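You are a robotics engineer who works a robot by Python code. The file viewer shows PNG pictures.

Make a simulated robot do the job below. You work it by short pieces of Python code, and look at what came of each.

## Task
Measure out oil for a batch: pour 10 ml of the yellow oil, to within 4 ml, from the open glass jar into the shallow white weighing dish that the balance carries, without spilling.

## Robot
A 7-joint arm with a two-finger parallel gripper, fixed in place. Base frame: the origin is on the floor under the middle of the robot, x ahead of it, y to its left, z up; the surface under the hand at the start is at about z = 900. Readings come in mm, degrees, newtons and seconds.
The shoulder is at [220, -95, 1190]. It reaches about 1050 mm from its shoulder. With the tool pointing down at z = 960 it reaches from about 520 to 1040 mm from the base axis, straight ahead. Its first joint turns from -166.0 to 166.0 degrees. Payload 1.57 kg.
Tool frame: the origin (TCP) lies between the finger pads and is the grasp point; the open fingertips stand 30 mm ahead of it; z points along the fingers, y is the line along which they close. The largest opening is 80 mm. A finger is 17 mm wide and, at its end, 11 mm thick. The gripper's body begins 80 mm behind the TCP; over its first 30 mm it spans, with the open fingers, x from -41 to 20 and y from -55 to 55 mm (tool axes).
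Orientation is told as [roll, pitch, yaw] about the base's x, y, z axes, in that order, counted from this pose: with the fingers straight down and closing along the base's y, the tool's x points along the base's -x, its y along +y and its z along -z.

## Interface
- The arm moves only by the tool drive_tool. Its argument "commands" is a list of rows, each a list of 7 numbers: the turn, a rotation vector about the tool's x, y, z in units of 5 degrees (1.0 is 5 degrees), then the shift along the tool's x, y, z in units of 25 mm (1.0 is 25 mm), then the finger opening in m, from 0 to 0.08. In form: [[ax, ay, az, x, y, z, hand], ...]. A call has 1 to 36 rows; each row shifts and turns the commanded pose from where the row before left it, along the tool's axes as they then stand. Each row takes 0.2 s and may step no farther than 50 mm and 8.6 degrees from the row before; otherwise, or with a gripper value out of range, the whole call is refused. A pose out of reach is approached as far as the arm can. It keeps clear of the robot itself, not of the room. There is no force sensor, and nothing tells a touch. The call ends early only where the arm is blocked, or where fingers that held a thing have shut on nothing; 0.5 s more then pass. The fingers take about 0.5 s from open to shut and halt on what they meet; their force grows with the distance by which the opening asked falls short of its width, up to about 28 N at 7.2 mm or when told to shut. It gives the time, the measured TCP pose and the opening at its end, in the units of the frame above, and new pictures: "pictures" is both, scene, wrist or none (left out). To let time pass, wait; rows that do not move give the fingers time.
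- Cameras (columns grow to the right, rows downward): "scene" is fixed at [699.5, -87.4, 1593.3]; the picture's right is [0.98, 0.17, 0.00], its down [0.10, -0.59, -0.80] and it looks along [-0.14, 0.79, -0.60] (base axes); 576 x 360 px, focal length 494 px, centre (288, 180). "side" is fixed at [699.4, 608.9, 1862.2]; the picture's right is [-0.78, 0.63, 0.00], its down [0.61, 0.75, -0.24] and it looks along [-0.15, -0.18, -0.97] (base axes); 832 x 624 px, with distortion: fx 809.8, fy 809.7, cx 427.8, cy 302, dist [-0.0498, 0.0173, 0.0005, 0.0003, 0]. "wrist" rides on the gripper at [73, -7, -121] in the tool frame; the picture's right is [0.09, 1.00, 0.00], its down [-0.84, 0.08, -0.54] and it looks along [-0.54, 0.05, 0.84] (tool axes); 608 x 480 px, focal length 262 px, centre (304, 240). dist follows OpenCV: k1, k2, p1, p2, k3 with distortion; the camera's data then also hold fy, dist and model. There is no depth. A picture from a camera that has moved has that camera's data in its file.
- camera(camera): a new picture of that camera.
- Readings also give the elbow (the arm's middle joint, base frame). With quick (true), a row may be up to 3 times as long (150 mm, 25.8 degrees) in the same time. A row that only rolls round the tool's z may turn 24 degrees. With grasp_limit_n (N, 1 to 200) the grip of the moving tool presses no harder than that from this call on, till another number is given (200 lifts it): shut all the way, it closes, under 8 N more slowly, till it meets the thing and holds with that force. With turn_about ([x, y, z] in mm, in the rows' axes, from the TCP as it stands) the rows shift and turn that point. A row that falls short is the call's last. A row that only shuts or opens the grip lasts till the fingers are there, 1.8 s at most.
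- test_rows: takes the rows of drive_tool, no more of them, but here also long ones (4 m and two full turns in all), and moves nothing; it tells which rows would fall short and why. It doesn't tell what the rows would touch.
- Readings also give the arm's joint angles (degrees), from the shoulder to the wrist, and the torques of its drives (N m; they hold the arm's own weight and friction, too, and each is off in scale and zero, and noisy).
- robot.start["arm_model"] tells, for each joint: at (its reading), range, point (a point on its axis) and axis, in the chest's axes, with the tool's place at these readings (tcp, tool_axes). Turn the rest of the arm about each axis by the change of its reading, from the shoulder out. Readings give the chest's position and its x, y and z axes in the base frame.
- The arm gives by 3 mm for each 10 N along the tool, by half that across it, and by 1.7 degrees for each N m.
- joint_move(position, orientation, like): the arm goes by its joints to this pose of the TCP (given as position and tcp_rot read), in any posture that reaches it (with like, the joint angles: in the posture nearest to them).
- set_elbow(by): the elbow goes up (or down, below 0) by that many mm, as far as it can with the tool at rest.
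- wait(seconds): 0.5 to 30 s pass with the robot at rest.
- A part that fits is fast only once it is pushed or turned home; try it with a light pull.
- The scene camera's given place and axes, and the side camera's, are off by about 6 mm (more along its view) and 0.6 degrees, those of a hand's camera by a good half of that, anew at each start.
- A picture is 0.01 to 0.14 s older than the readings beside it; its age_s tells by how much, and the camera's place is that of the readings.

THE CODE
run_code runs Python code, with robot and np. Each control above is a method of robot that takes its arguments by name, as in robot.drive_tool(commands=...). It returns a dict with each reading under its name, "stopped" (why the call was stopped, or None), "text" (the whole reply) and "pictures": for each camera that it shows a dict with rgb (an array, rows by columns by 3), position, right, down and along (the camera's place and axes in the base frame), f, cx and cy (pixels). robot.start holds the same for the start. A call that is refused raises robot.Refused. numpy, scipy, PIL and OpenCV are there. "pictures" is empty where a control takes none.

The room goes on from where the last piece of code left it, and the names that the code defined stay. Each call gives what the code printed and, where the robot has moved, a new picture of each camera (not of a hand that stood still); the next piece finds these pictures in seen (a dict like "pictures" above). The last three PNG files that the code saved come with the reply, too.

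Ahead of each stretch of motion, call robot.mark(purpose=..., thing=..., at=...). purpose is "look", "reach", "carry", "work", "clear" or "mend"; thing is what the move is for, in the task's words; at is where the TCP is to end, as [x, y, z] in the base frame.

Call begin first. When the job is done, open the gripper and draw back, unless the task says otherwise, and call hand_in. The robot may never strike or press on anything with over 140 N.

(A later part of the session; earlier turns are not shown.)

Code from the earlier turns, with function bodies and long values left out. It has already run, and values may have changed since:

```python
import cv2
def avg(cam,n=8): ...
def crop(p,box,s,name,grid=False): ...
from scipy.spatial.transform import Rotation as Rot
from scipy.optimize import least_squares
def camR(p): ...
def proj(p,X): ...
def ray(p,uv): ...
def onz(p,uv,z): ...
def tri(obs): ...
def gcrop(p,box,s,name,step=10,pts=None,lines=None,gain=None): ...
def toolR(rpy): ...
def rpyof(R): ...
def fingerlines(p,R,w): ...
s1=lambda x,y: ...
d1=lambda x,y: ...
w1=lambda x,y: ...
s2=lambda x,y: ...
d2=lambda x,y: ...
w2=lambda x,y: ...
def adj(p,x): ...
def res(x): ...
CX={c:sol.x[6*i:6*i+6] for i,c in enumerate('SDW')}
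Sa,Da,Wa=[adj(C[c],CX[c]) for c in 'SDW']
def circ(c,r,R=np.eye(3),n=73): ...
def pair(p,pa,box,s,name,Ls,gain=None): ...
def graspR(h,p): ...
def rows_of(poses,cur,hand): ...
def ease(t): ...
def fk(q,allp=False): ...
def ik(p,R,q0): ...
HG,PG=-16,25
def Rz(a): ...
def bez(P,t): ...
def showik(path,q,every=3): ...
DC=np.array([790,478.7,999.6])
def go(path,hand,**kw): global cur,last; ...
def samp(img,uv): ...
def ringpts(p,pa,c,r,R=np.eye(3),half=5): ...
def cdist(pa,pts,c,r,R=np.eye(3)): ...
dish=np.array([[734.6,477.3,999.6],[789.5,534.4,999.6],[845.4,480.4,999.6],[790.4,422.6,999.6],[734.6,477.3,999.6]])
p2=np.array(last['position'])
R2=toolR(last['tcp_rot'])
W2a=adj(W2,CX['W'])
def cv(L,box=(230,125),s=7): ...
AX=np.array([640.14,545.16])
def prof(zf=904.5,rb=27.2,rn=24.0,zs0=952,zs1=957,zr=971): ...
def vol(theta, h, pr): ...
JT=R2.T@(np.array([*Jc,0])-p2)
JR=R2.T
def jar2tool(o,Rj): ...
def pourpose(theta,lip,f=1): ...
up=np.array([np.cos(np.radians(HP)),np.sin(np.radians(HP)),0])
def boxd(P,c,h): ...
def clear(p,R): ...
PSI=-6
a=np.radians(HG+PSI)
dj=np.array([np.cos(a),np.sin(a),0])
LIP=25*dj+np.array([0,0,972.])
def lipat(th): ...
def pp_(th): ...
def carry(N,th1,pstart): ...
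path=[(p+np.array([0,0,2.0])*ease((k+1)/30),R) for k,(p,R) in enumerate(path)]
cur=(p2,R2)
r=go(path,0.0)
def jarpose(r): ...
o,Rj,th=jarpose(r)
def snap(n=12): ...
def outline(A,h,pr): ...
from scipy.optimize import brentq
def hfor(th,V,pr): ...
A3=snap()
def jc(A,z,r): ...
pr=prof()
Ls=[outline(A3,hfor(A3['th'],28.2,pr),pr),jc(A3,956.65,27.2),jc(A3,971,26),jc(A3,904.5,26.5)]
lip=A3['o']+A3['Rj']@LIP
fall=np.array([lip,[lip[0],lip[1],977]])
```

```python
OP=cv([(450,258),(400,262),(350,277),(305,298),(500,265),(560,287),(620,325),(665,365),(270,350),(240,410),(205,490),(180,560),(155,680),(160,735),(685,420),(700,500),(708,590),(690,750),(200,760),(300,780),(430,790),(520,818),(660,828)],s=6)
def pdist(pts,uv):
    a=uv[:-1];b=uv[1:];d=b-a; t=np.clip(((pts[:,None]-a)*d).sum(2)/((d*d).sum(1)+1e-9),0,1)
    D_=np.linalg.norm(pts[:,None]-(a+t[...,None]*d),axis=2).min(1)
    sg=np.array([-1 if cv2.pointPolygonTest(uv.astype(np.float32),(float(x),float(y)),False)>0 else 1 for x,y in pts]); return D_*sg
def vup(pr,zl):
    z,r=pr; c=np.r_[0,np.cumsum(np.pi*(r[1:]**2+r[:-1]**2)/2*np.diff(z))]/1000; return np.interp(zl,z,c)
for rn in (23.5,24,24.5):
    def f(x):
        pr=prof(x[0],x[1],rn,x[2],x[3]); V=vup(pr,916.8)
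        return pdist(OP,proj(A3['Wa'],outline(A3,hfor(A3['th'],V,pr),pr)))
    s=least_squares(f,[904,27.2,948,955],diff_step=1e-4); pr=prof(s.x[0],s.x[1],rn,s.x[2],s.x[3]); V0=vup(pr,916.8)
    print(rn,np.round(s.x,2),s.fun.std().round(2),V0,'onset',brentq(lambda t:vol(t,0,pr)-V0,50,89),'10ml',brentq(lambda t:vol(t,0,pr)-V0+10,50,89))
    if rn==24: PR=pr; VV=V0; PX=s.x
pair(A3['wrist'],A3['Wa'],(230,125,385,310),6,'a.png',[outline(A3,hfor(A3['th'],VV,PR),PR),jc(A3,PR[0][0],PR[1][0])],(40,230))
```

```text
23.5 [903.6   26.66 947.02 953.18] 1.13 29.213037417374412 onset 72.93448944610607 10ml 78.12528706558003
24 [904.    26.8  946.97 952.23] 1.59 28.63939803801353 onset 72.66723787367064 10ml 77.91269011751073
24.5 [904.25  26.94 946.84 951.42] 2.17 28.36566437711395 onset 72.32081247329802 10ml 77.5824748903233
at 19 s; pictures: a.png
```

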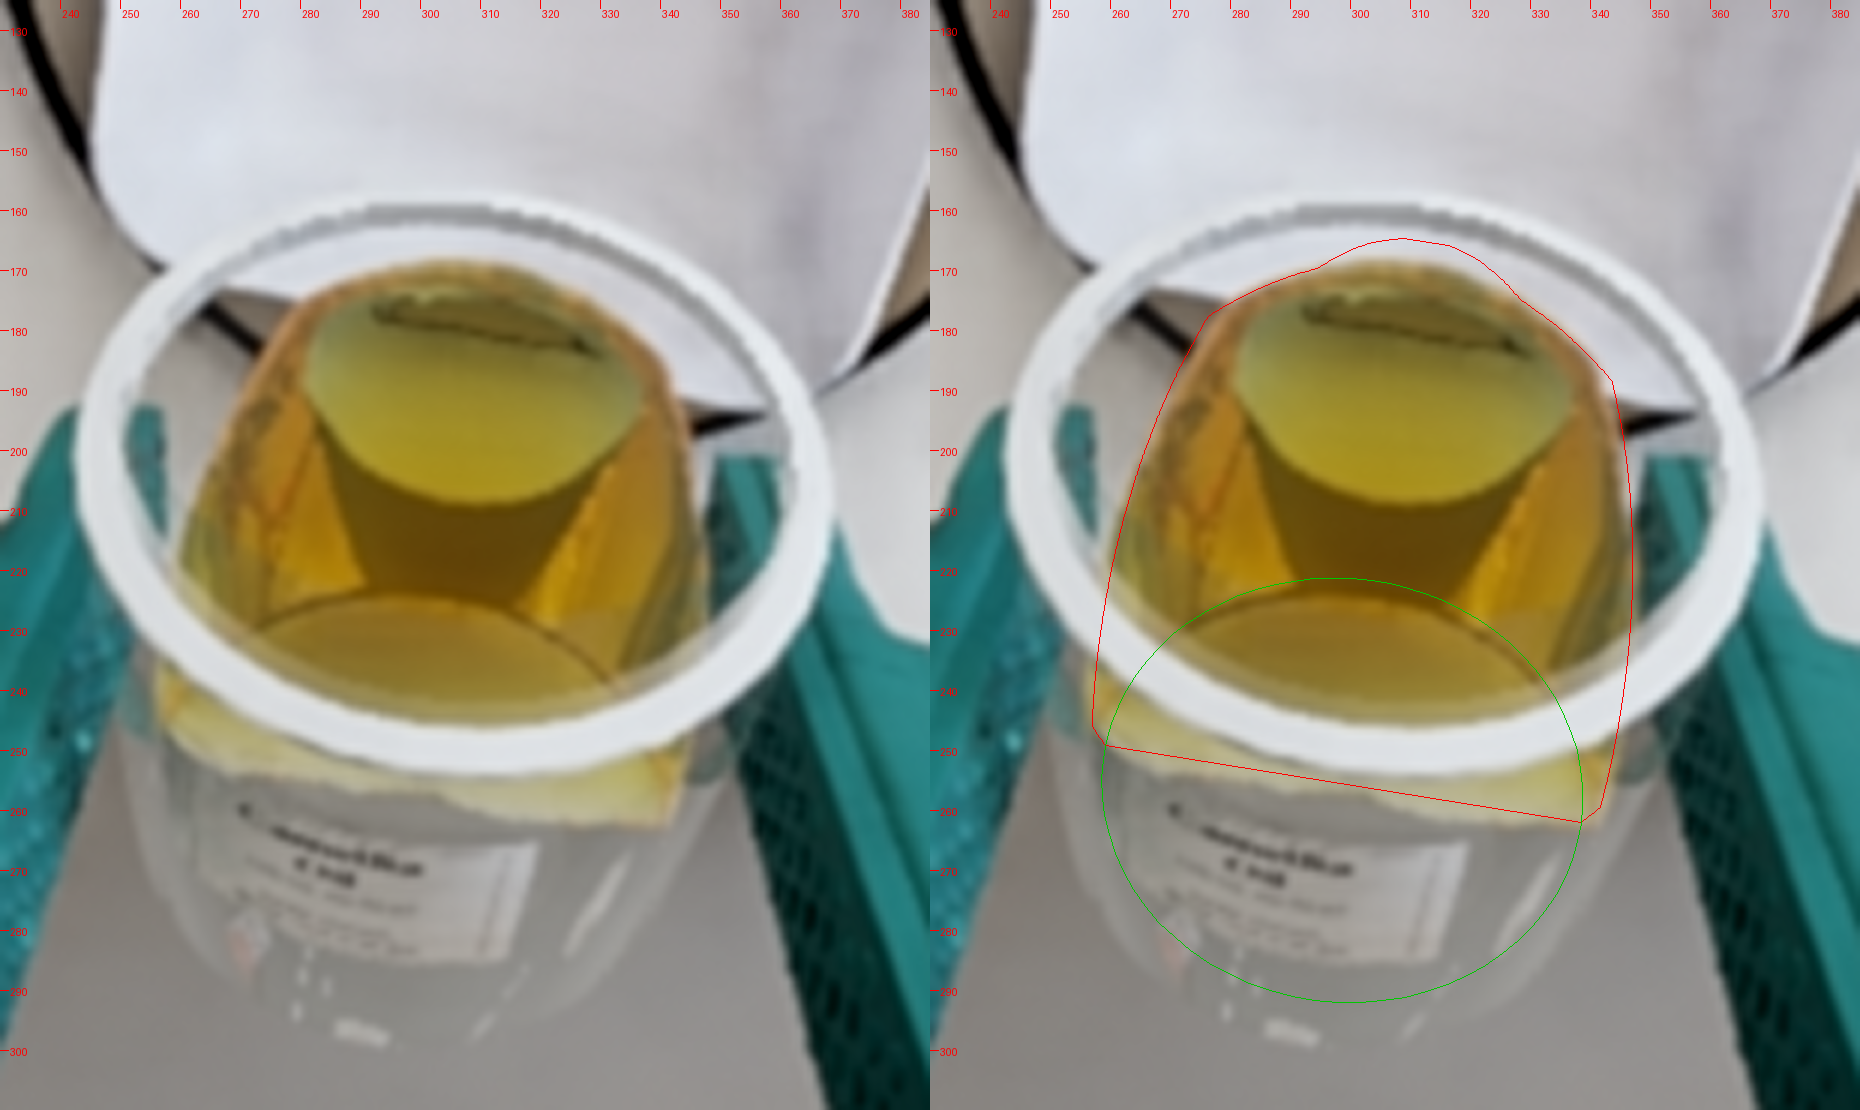

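```python
def lipat(th): return DC-np.interp(th,[64,72],[7,4])*up+np.array([0,0,np.interp(th,[60,64,70,75,80,90],[43,39,34,29.5,26,24])])
print([(th,clear(*pp_(th))[0]) for th in (64,70,75,80,85)])
def tiltpath(th1,N):
    global cur
    p=np.array(last['position']); R=toolR(last['tcp_rot']); th0=jarpose(last)[2]
    q,Q=pp_(th0); dp=p-q; dr=Rot.from_matrix(R@Q.T).as_rotvec(); cur=(p,R); out=[]
    for k in range(1,N+1):
        s=ease(k/N); q,Q=pp_(th0+(th1-th0)*s); out.append((q+dp*(1-s),Rot.from_rotvec(dr*(1-s)).as_matrix()@Q))
    return out
robot.mark(purpose='work',thing='pour 10 ml of yellow oil into the weighing dish',at=[float(v) for v in pp_(79)[0]])
r=go(tiltpath(75,14),0.0)
o,Rj,th=jarpose(r); print('tilt',th,'lip',o+Rj@LIP-DC,clear(np.array(r['position']),toolR(r['tcp_rot'])))
A4=snap(6); print(A4['th'])
PR=prof(903.5,26.7,23.0,947,954); VV=vup(PR,916.8); print(VV,hfor(A4['th'],VV,PR))
pair(A4['wrist'],A4['Wa'],(230,60,400,280),5,'a.png',[outline(A4,hfor(A4['th'],VV,PR),PR)],(40,230))
gcrop(A4['scene'],(350,210,460,330),8,'b.png')
```

```text
[(64, np.float64(10.9)), (70, np.float64(9.9)), (75, np.float64(9.0)), (80, np.float64(9.3)), (85, np.float64(12.3))]
t 21.6 stopped None pos [752.4, 510.6, 1045.7] err [ 0.6 -0.4  2.4] roterr [-0.11 -0.01 -0.02] w 56.4 q [-37.6, 64.9, 23.4, 44.7, -34.6, 80.2, -113.8]
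tilt 74.92264015845019 lip [-2.46012731  2.12447521 31.98160068] (np.float64(11.4), np.float64(43.7), np.float64(33.0))
74.87907038342982
29.539637455936578 1.0145962095812673
at 22 s; pictures: scene, wrist, side, a.png, b.png
```

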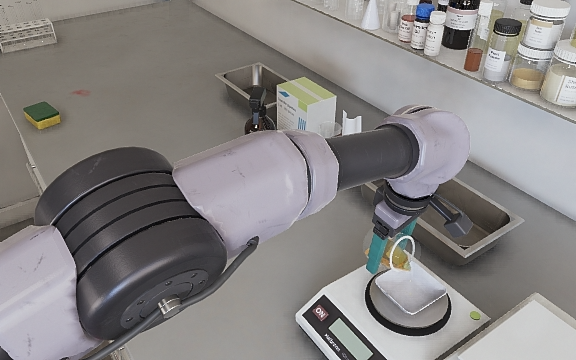

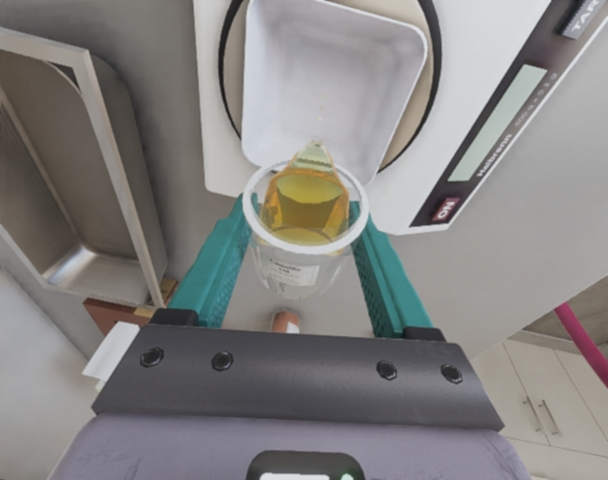

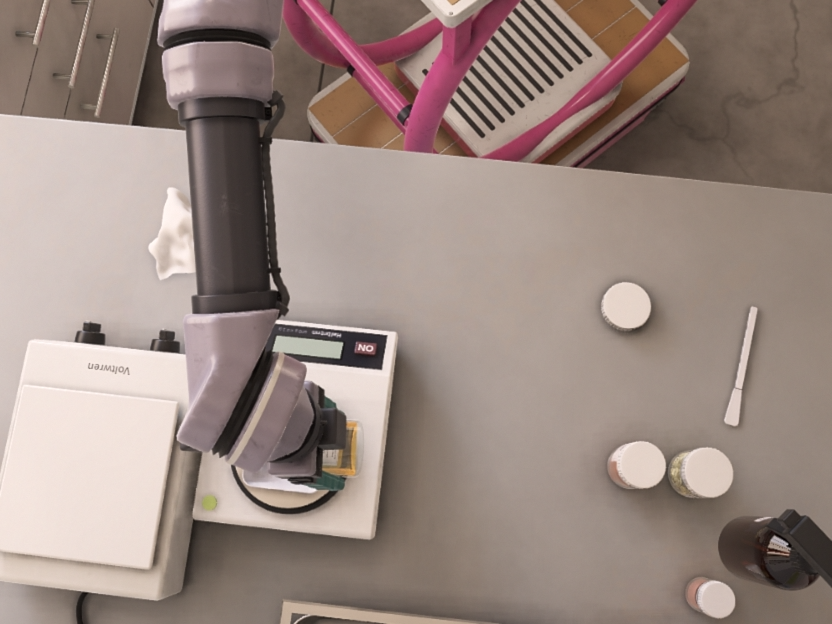

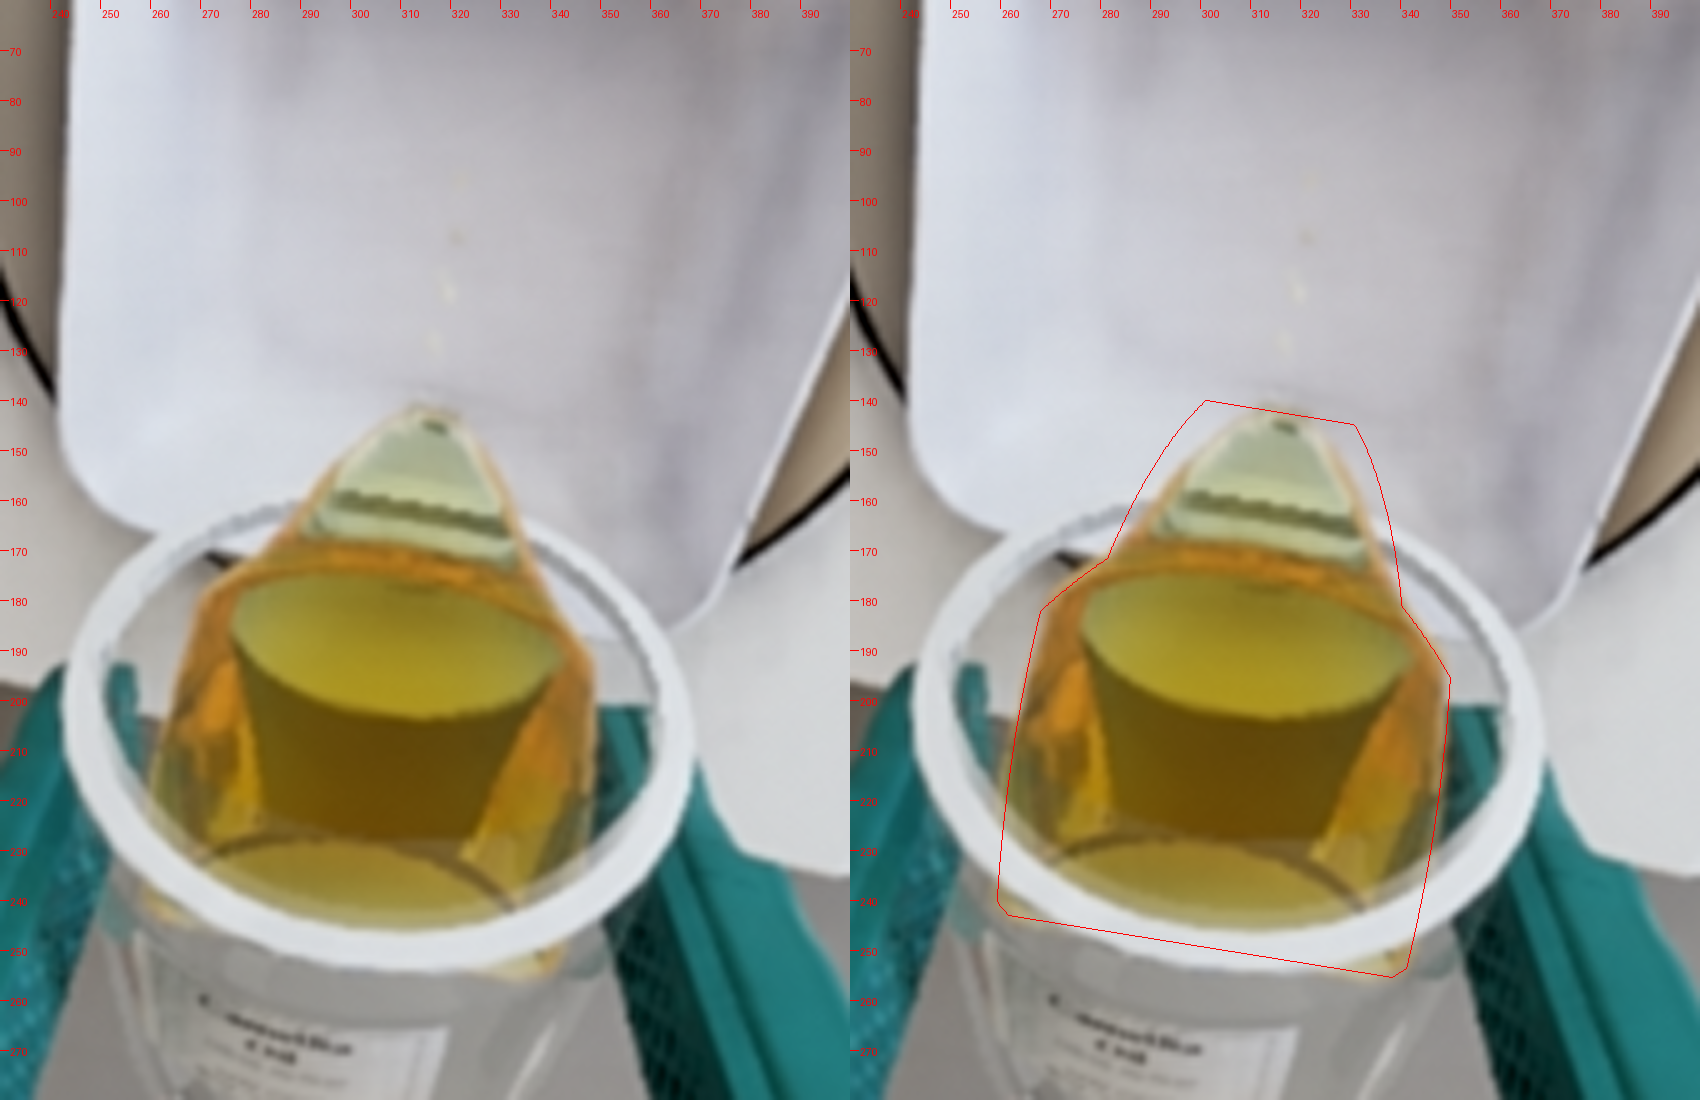

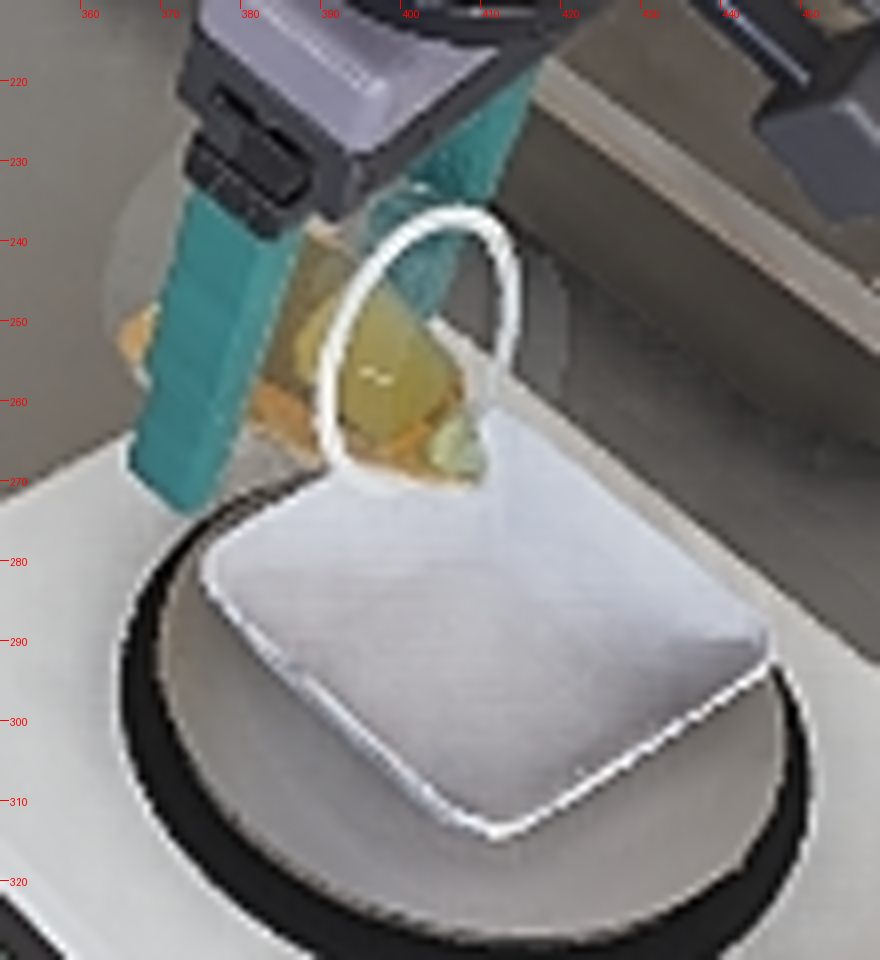

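```python
OP4=cv([(420,403),(455,413),(385,425),(340,465),(295,520),(265,555),(205,595),(175,680),(150,770),(145,905),(490,460),(515,510),(545,580),(593,660),(597,740),(595,840),(555,970),(510,978)],(230,60),5)
def f(x):
    pr=prof(*x); V=vup(pr,916.8)
    return np.concatenate([pdist(P_,proj(A['Wa'],outline(A,hfor(A['th'],V,pr),pr))) for A,P_ in ((A3,OP),(A4,OP4))])
s=least_squares(f,[903.5,26.7,22.2,947,955,971],diff_step=1e-4); PR=prof(*s.x); VV=vup(PR,916.8); PX=s.x
print(np.round(s.x,2),s.fun.std().round(2),VV,'h now',hfor(A4['th'],VV,PR))
for t in (76,78,79,80,80.5,81,82): print(t,[round(VV-vol(t,h,PR),1) for h in (0,.5,1,1.5)])
```

```text
[903.15  26.73  21.8  947.36 955.86 971.72] 0.97 30.405699677576028 h now -0.038200016712043844
76 [np.float64(2.2), np.float64(0.8), np.float64(-0.7), np.float64(-2.1)]
78 [np.float64(6.2), np.float64(4.9), np.float64(3.5), np.float64(2.0)]
79 [np.float64(8.1), np.float64(6.8), np.float64(5.4), np.float64(4.0)]
80 [np.float64(10.0), np.float64(8.7), np.float64(7.4), np.float64(6.0)]
80.5 [np.float64(10.9), np.float64(9.7), np.float64(8.3), np.float64(7.0)]
81 [np.float64(11.8), np.float64(10.6), np.float64(9.3), np.float64(7.9)]
82 [np.float64(13.6), np.float64(12.4), np.float64(11.1), np.float64(9.8)]
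at 22 s; pictures: none, as the robot has not moved
```

```python
r=go(tiltpath(80.1,10),0.0)
o,Rj,th=jarpose(r); print('tilt',th,'lip',o+Rj@LIP-DC,clear(np.array(r['position']),toolR(r['tcp_rot'])))
A5=snap(2); print(A5['th'])
pair(A5['wrist'],A5['Wa'],(230,10,410,280),4,'a.png',[outline(A5,h,PR) for h in (0,1,2)],(40,230))
gcrop(A5['scene'],(350,210,460,330),8,'b.png')
```

```text
t 24.1 stopped None pos [751.8, 511.2, 1042.3] err [-1.1  1.1 -1.5] roterr [0.49 0.04 0.01] w 56.4 q [-35.3, 66.1, 26.3, 44.2, -31.5, 80.0, -115.9]
tilt 80.44811670830147 lip [-4.16246024  3.85842267 24.21141802] (np.float64(8.2), np.float64(42.1), np.float64(31.1))
80.24436927147804
at 24 s; pictures: scene, wrist, side, a.png, b.png
```

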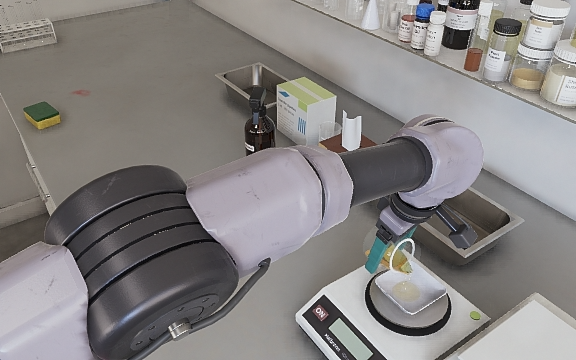

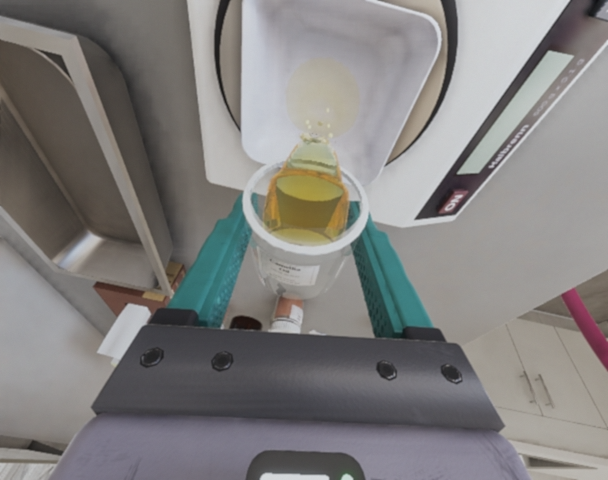

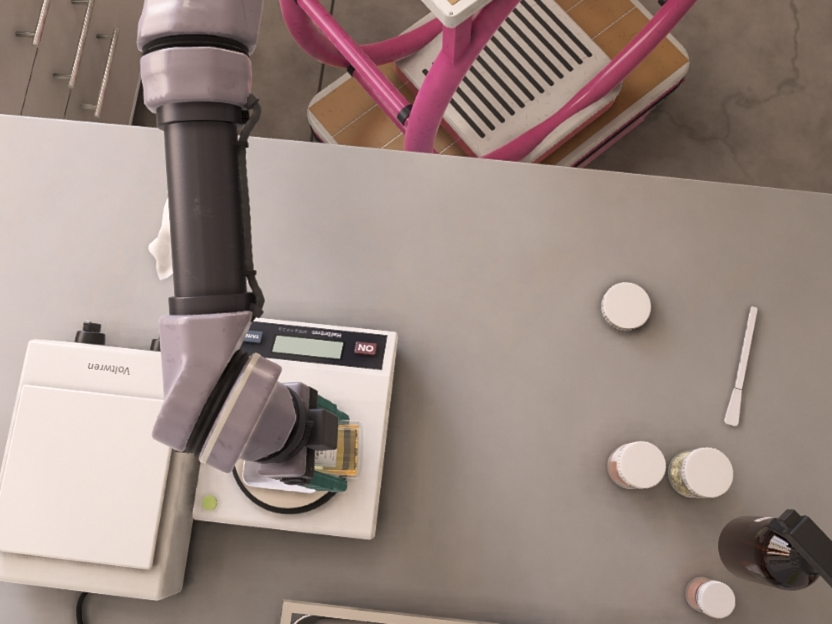

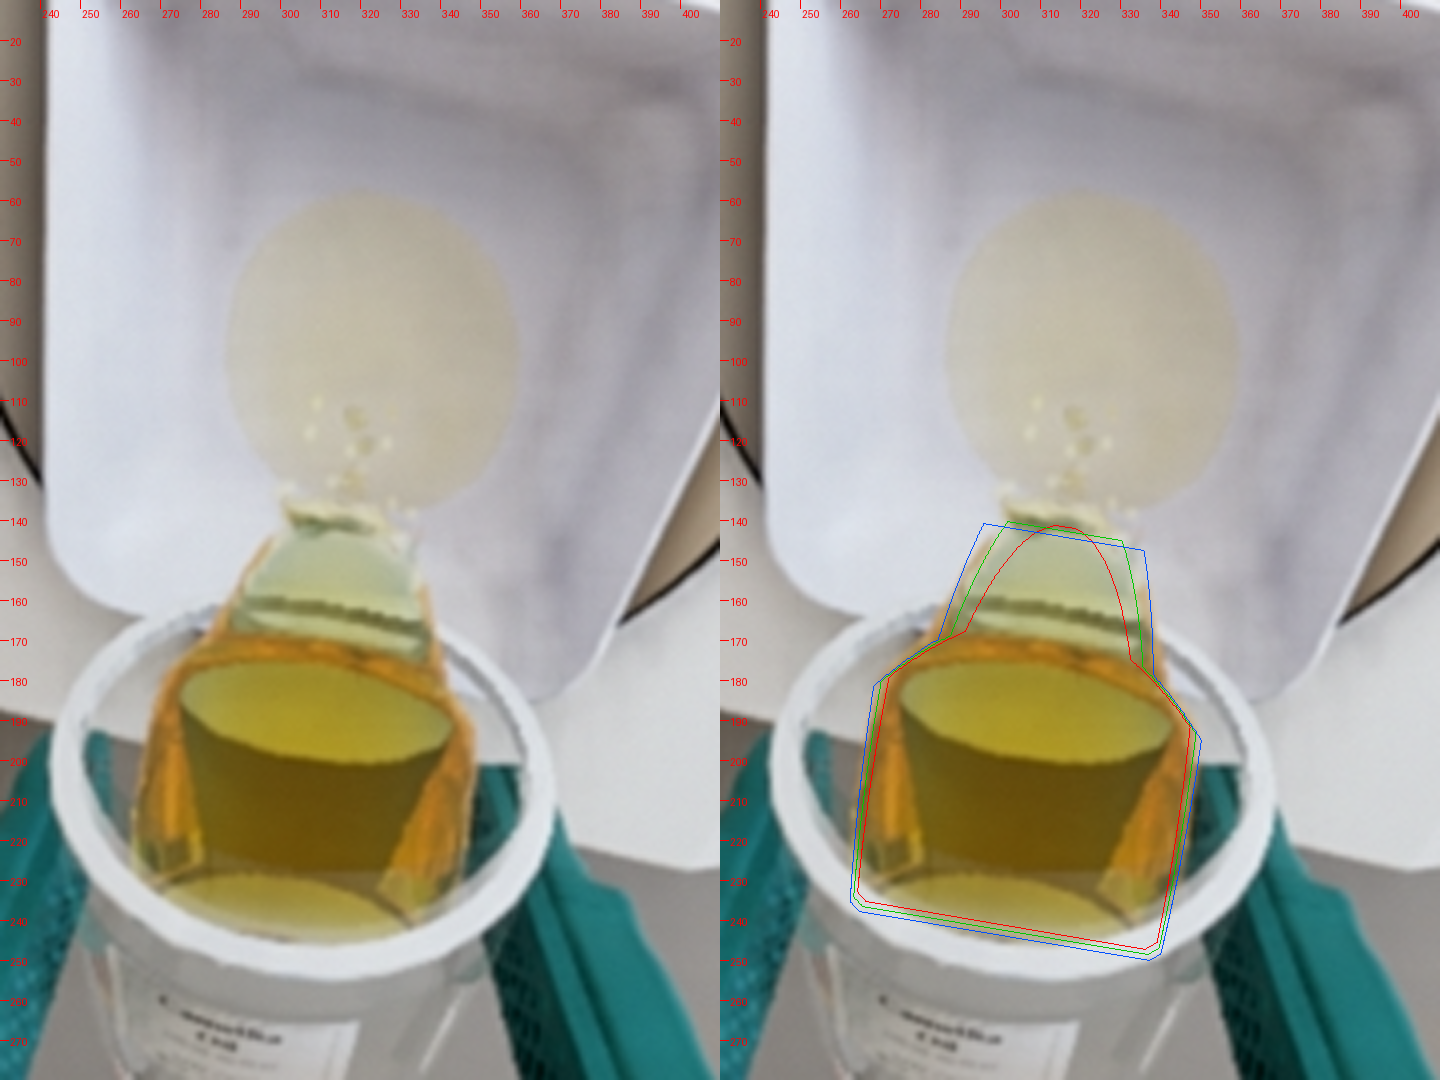

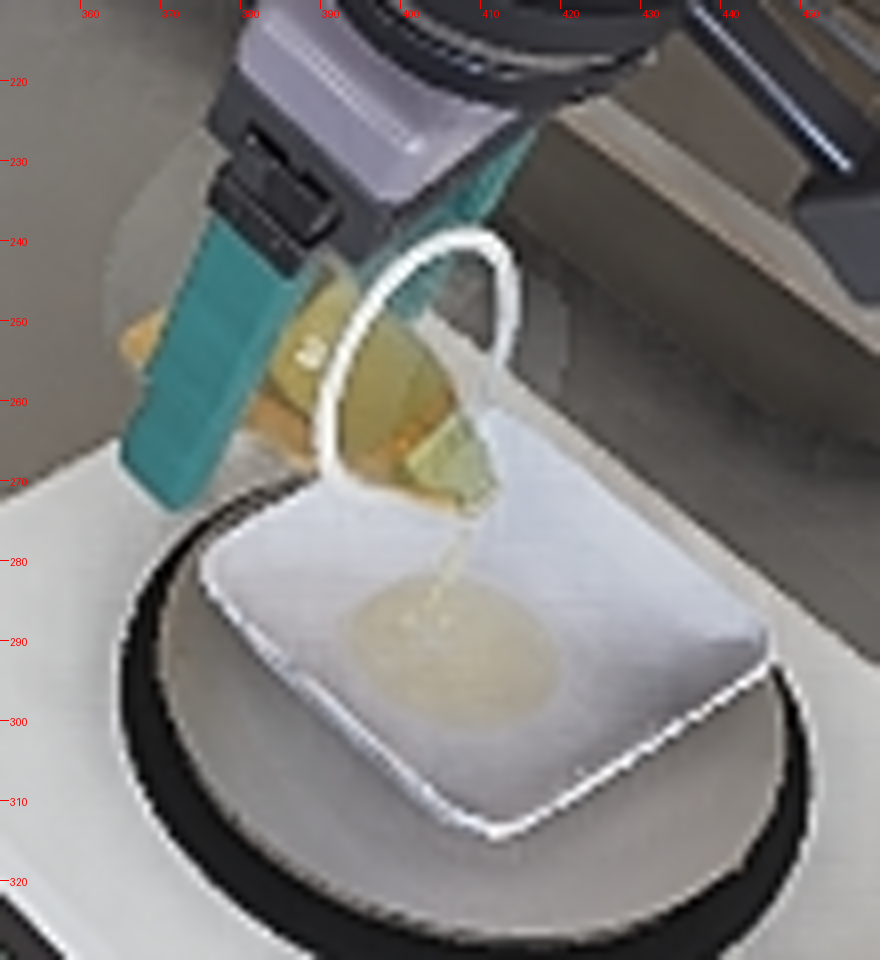

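```python
last=robot.wait(seconds=3); print(last['clock'],jarpose(last)[2])
A6=snap(3); print(A6['th'])
pair(A6['wrist'],A6['Wa'],(230,10,410,280),4,'a.png',[outline(A6,h,PR) for h in (0,1,2)],(40,230))
pair(A6['wrist'],A6['Wa'],(255,125,360,255),9,'c.png',[outline(A6,h,PR) for h in (0,1,2)],(40,230))
gcrop(A6['scene'],(350,210,460,330),8,'b.png')
```

```text
29.7 80.24834689544544
80.20871598443362
at 30 s; pictures: scene, wrist, side, a.png, c.png, b.png
```

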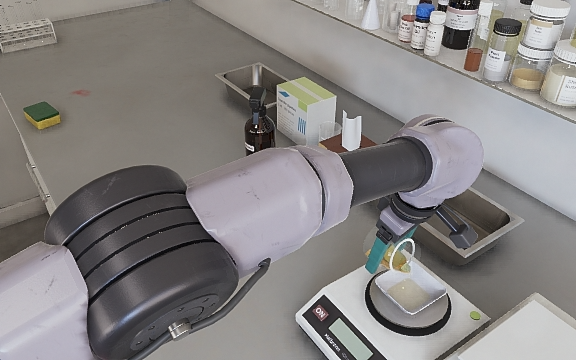

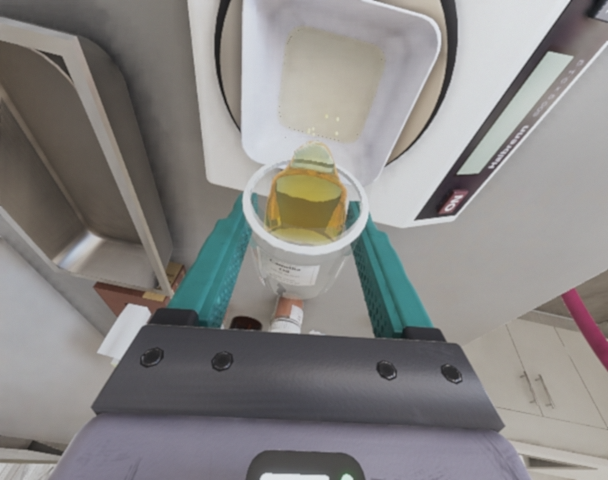

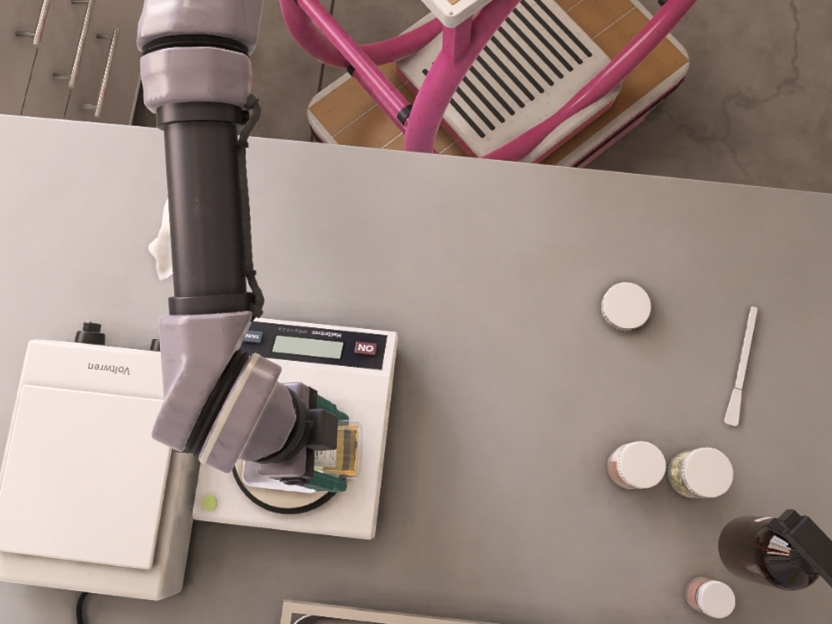

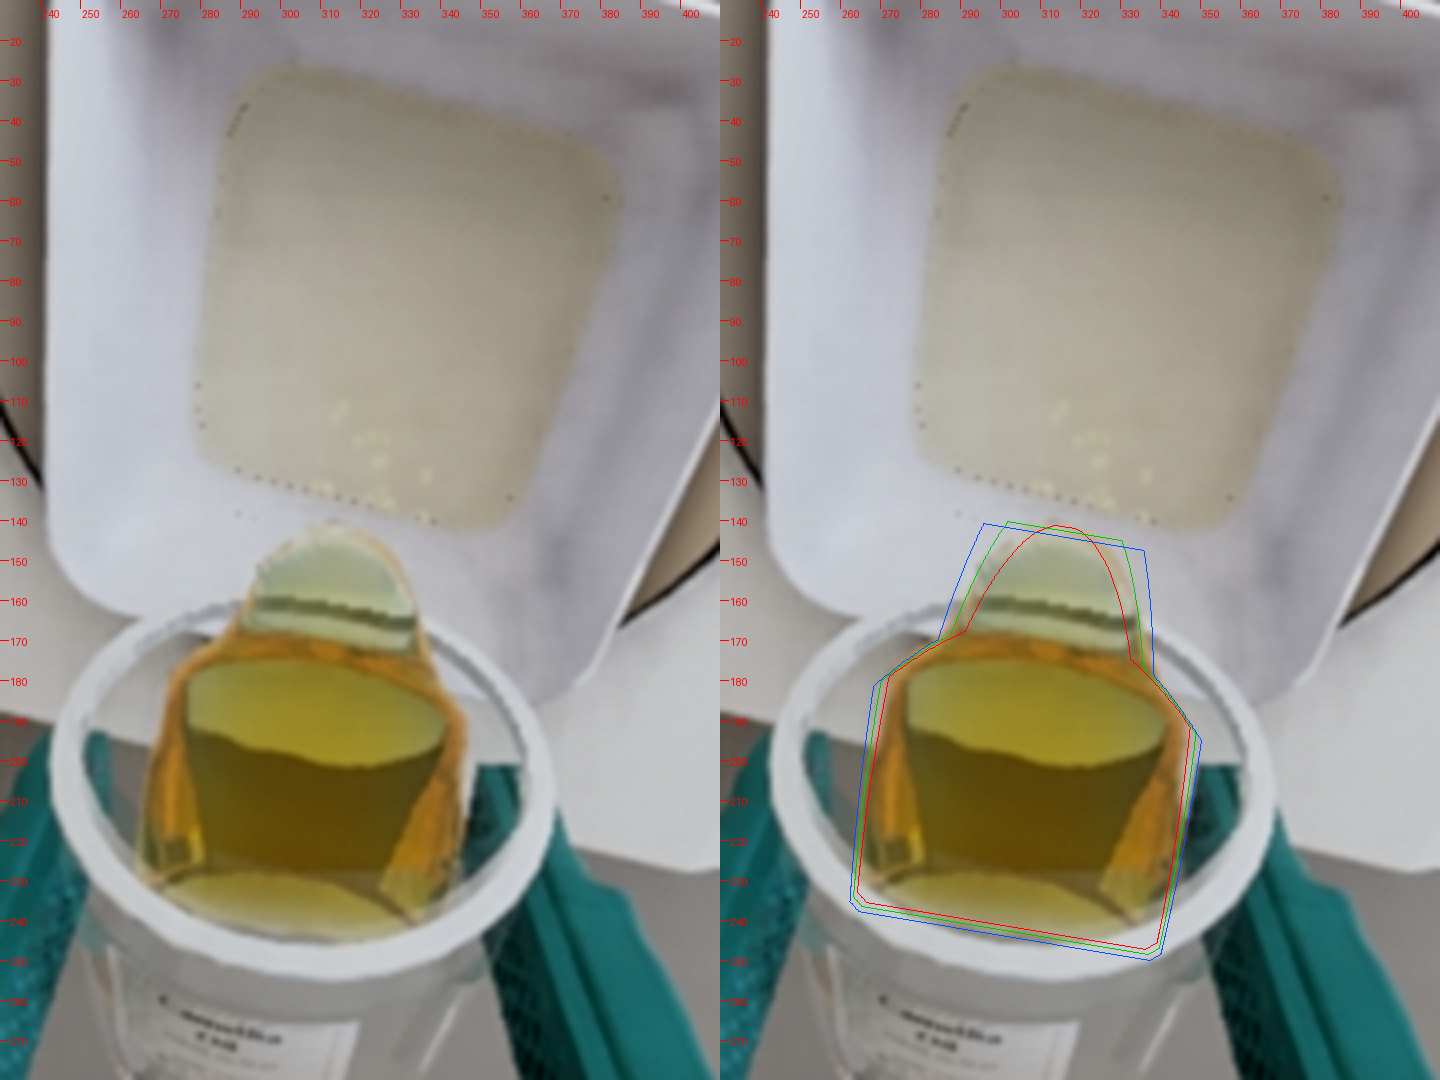

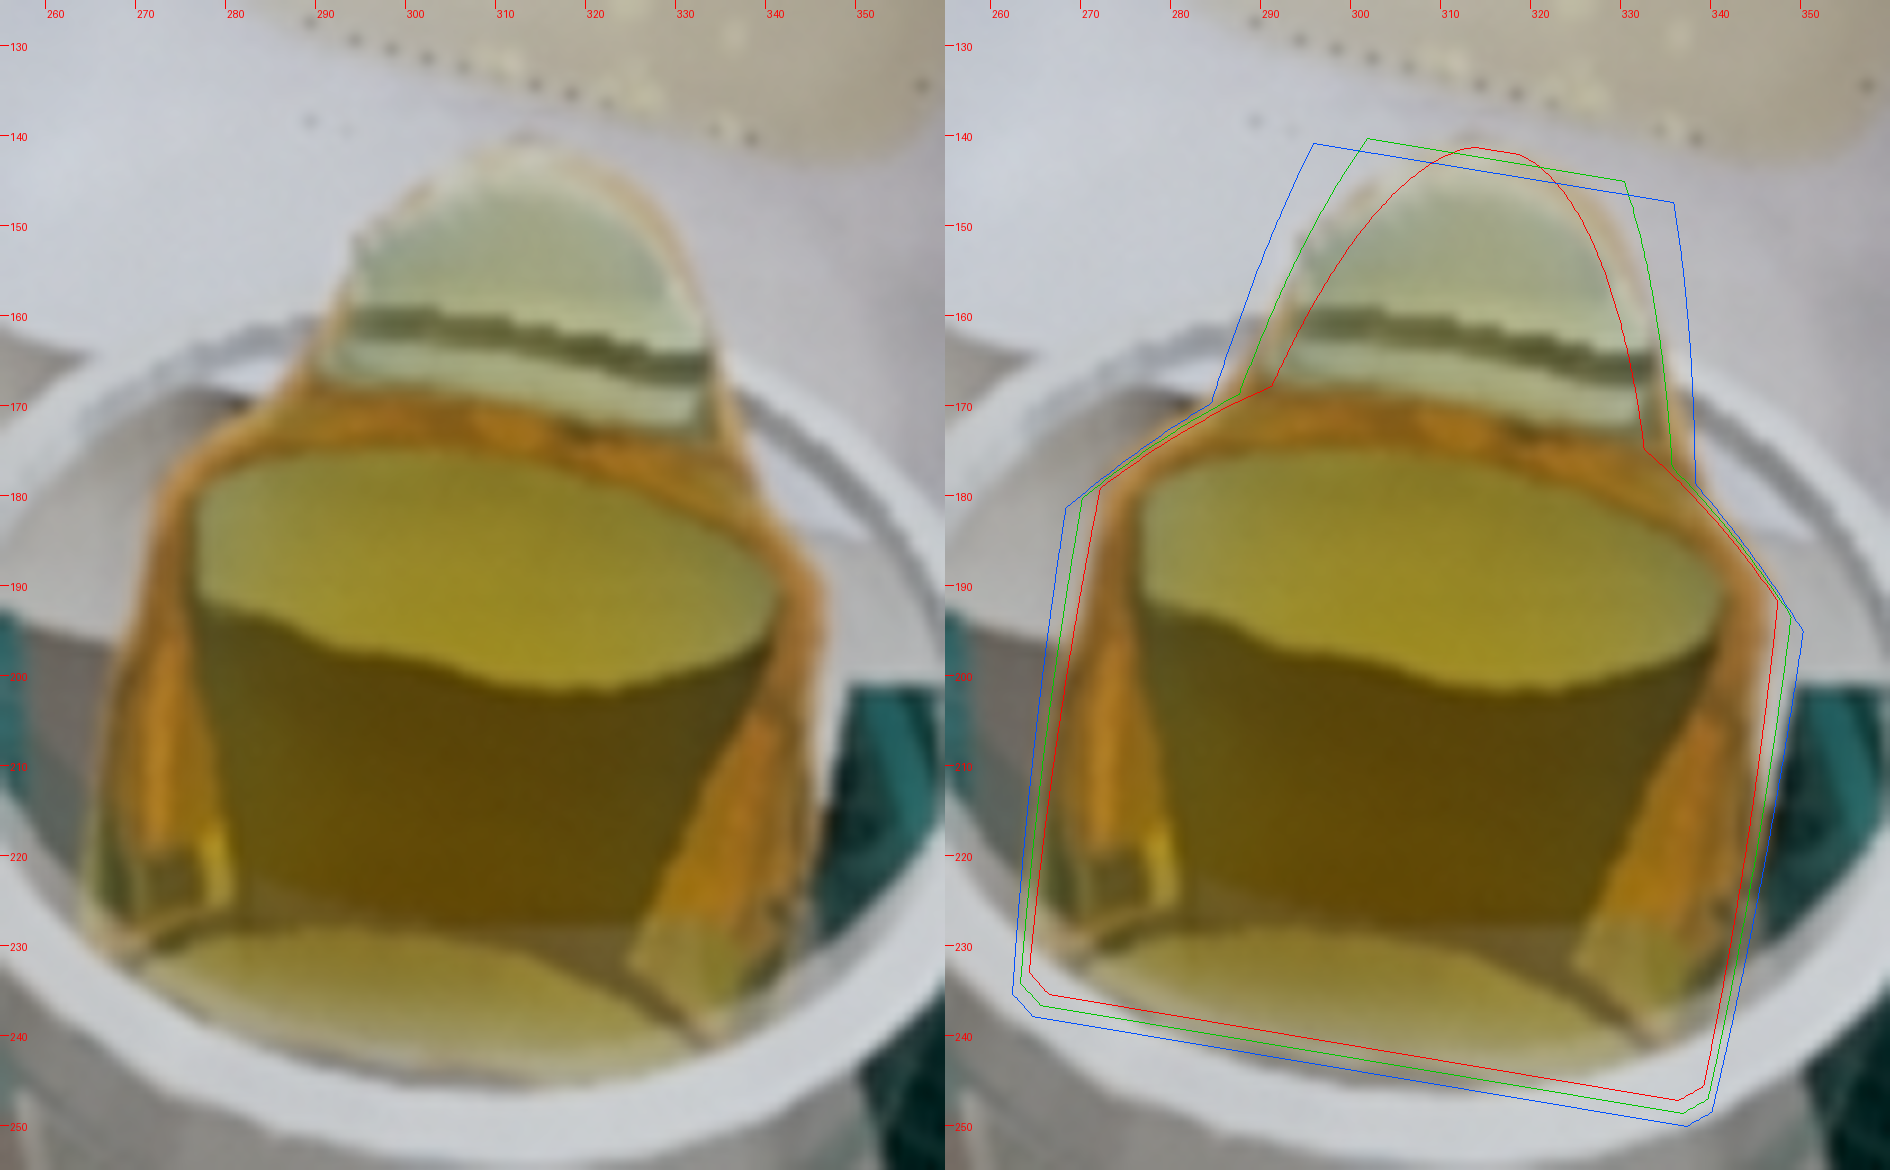

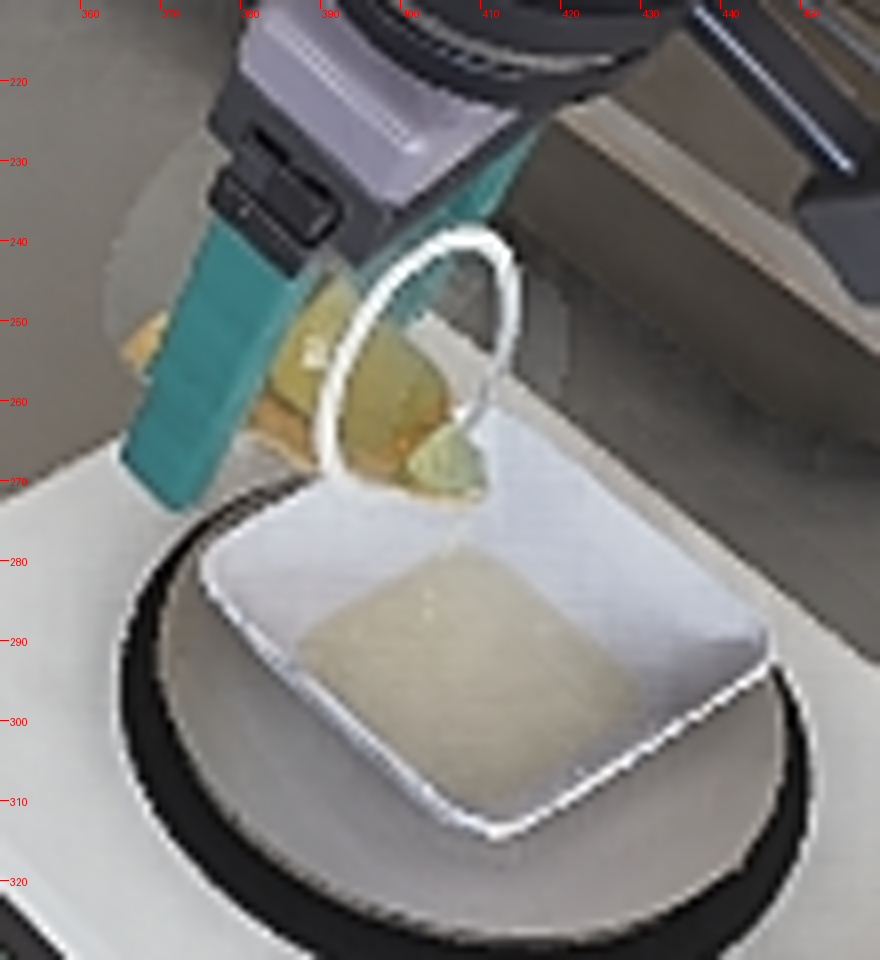

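```python
OP6=cv([(530,133),(440,178),(350,240),(325,310),(295,370),(165,475),(135,580),(105,720),(82,900),(620,165),(680,235),(712,325),(745,450),(826,590),(815,720),(810,850)],(255,125),9)
def fith(A,P_):
    s=least_squares(lambda x:pdist(P_,proj(A['Wa'],outline(A,x[0]-50,PR))),[50.3],diff_step=1e-3); h=s.x[0]-50
    return h,VV-vol(A['th'],h,PR),np.round(s.fun,1)
print(fith(A6,OP6)); print(fith(A4,OP4))
last=robot.wait(seconds=2.5); print(last['clock'],jarpose(last)[2])
A7=snap(3); print(A7['th'])
pair(A7['wrist'],A7['Wa'],(255,105,360,255),8,'c.png',[outline(A7,h,PR) for h in (0,1)],(40,230))
```

```text
(np.float64(0.7907329882812917), np.float64(8.342366062915215), array([ 2.3, -2.9,  2. ,  1. ,  1.5,  0.2, -0.9,  0.1,  0.3,  0.4, -0.6,
        0.7,  2.7, -0.1, -1.6,  0. ]))
(np.float64(-0.0311081138816931), np.float64(-0.020335777203275285), array([ 0.8,  0.7, -1.5, -1.6, -0.3, -0. ,  0.2, -0.3,  1.7,  0.2, -0.7,
       -0.2,  2.3,  0.2, -0.1,  2.2, -0.4,  0.3]))
32.9 80.24834689544544
80.20498699913433
at 33 s; pictures: scene, wrist, side, c.png
```

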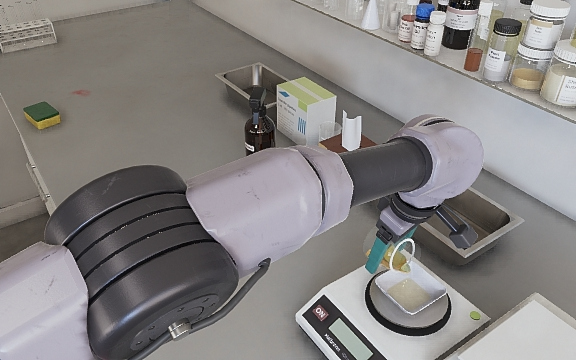

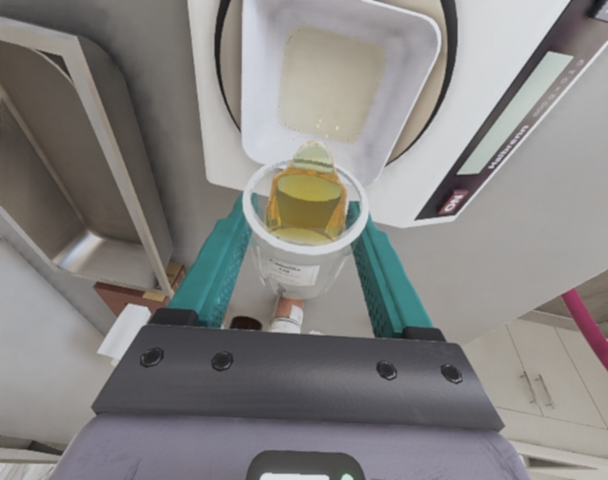

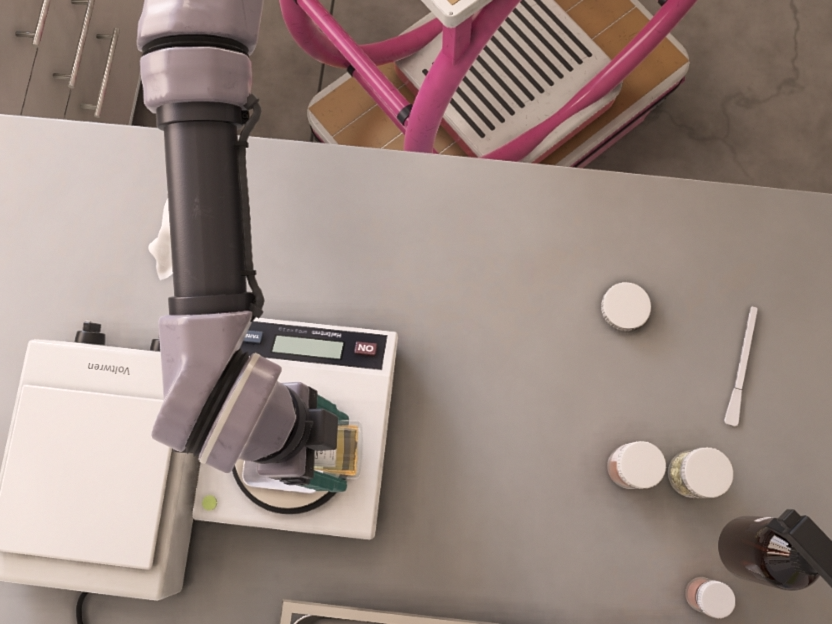

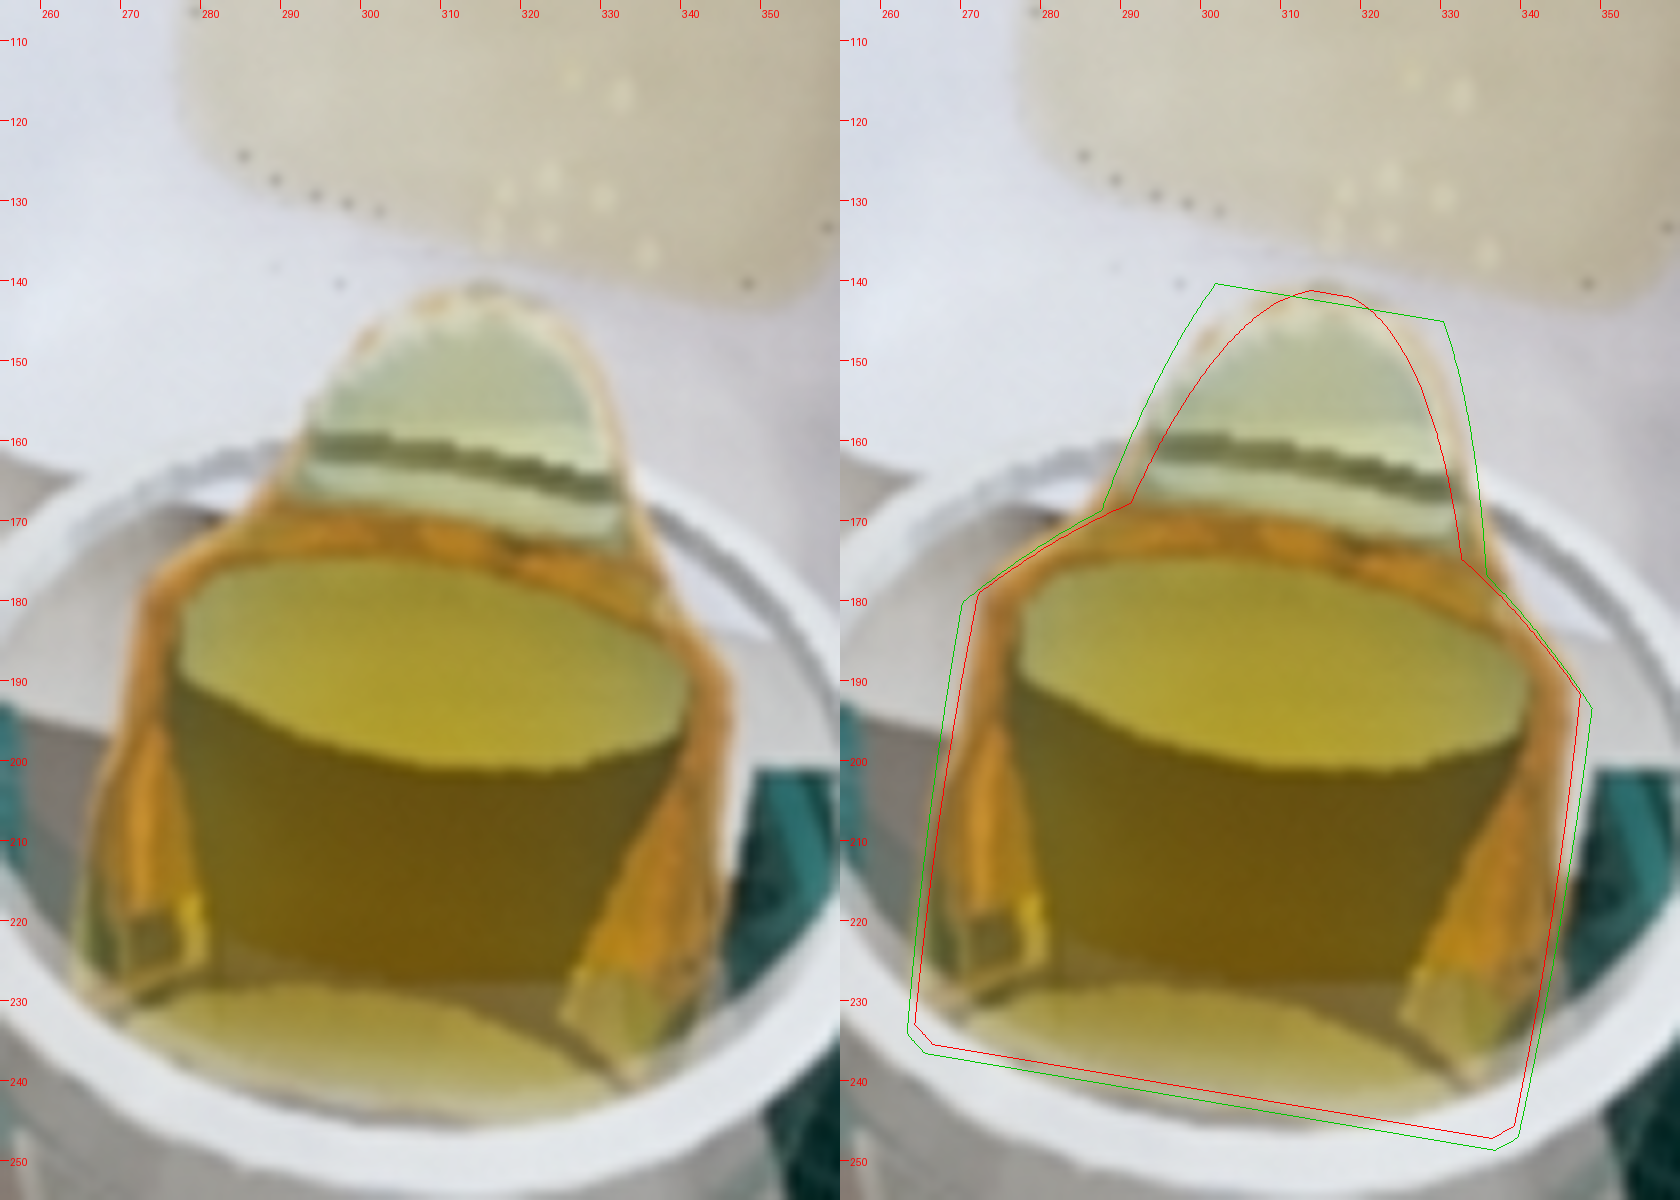

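```python
robot.mark(purpose='work',thing='end the pour of yellow oil over the weighing dish',at=[float(v) for v in pp_(64)[0]])
r=go(tiltpath(64,12),0.0)
o,Rj,th=jarpose(r); print('tilt',th,'lip',o+Rj@LIP-DC)
A8=snap(10); print(A8['th'])
pair(A8['wrist'],A8['Wa'],(240,140,375,275),7,'a.png',[outline(A8,hfor(A8['th'],VV-d,PR),PR) for d in (6,10,14)],(40,230))
gcrop(A8['scene'],(350,210,460,330),8,'b.png')
```

```text
t 36.0 stopped None pos [748.7, 514.6, 1044.0] err [0.6 0.5 0.3] roterr [-0.27 -0.02 -0.  ] w 56.4 q [-43.3, 64.1, 17.2, 44.6, -40.7, 80.7, -109.2]
tilt 63.80725843285546 lip [-4.72504888  4.94427641 39.42628347]
63.86311563433579
at 36 s; pictures: scene, wrist, side, a.png, b.png
```

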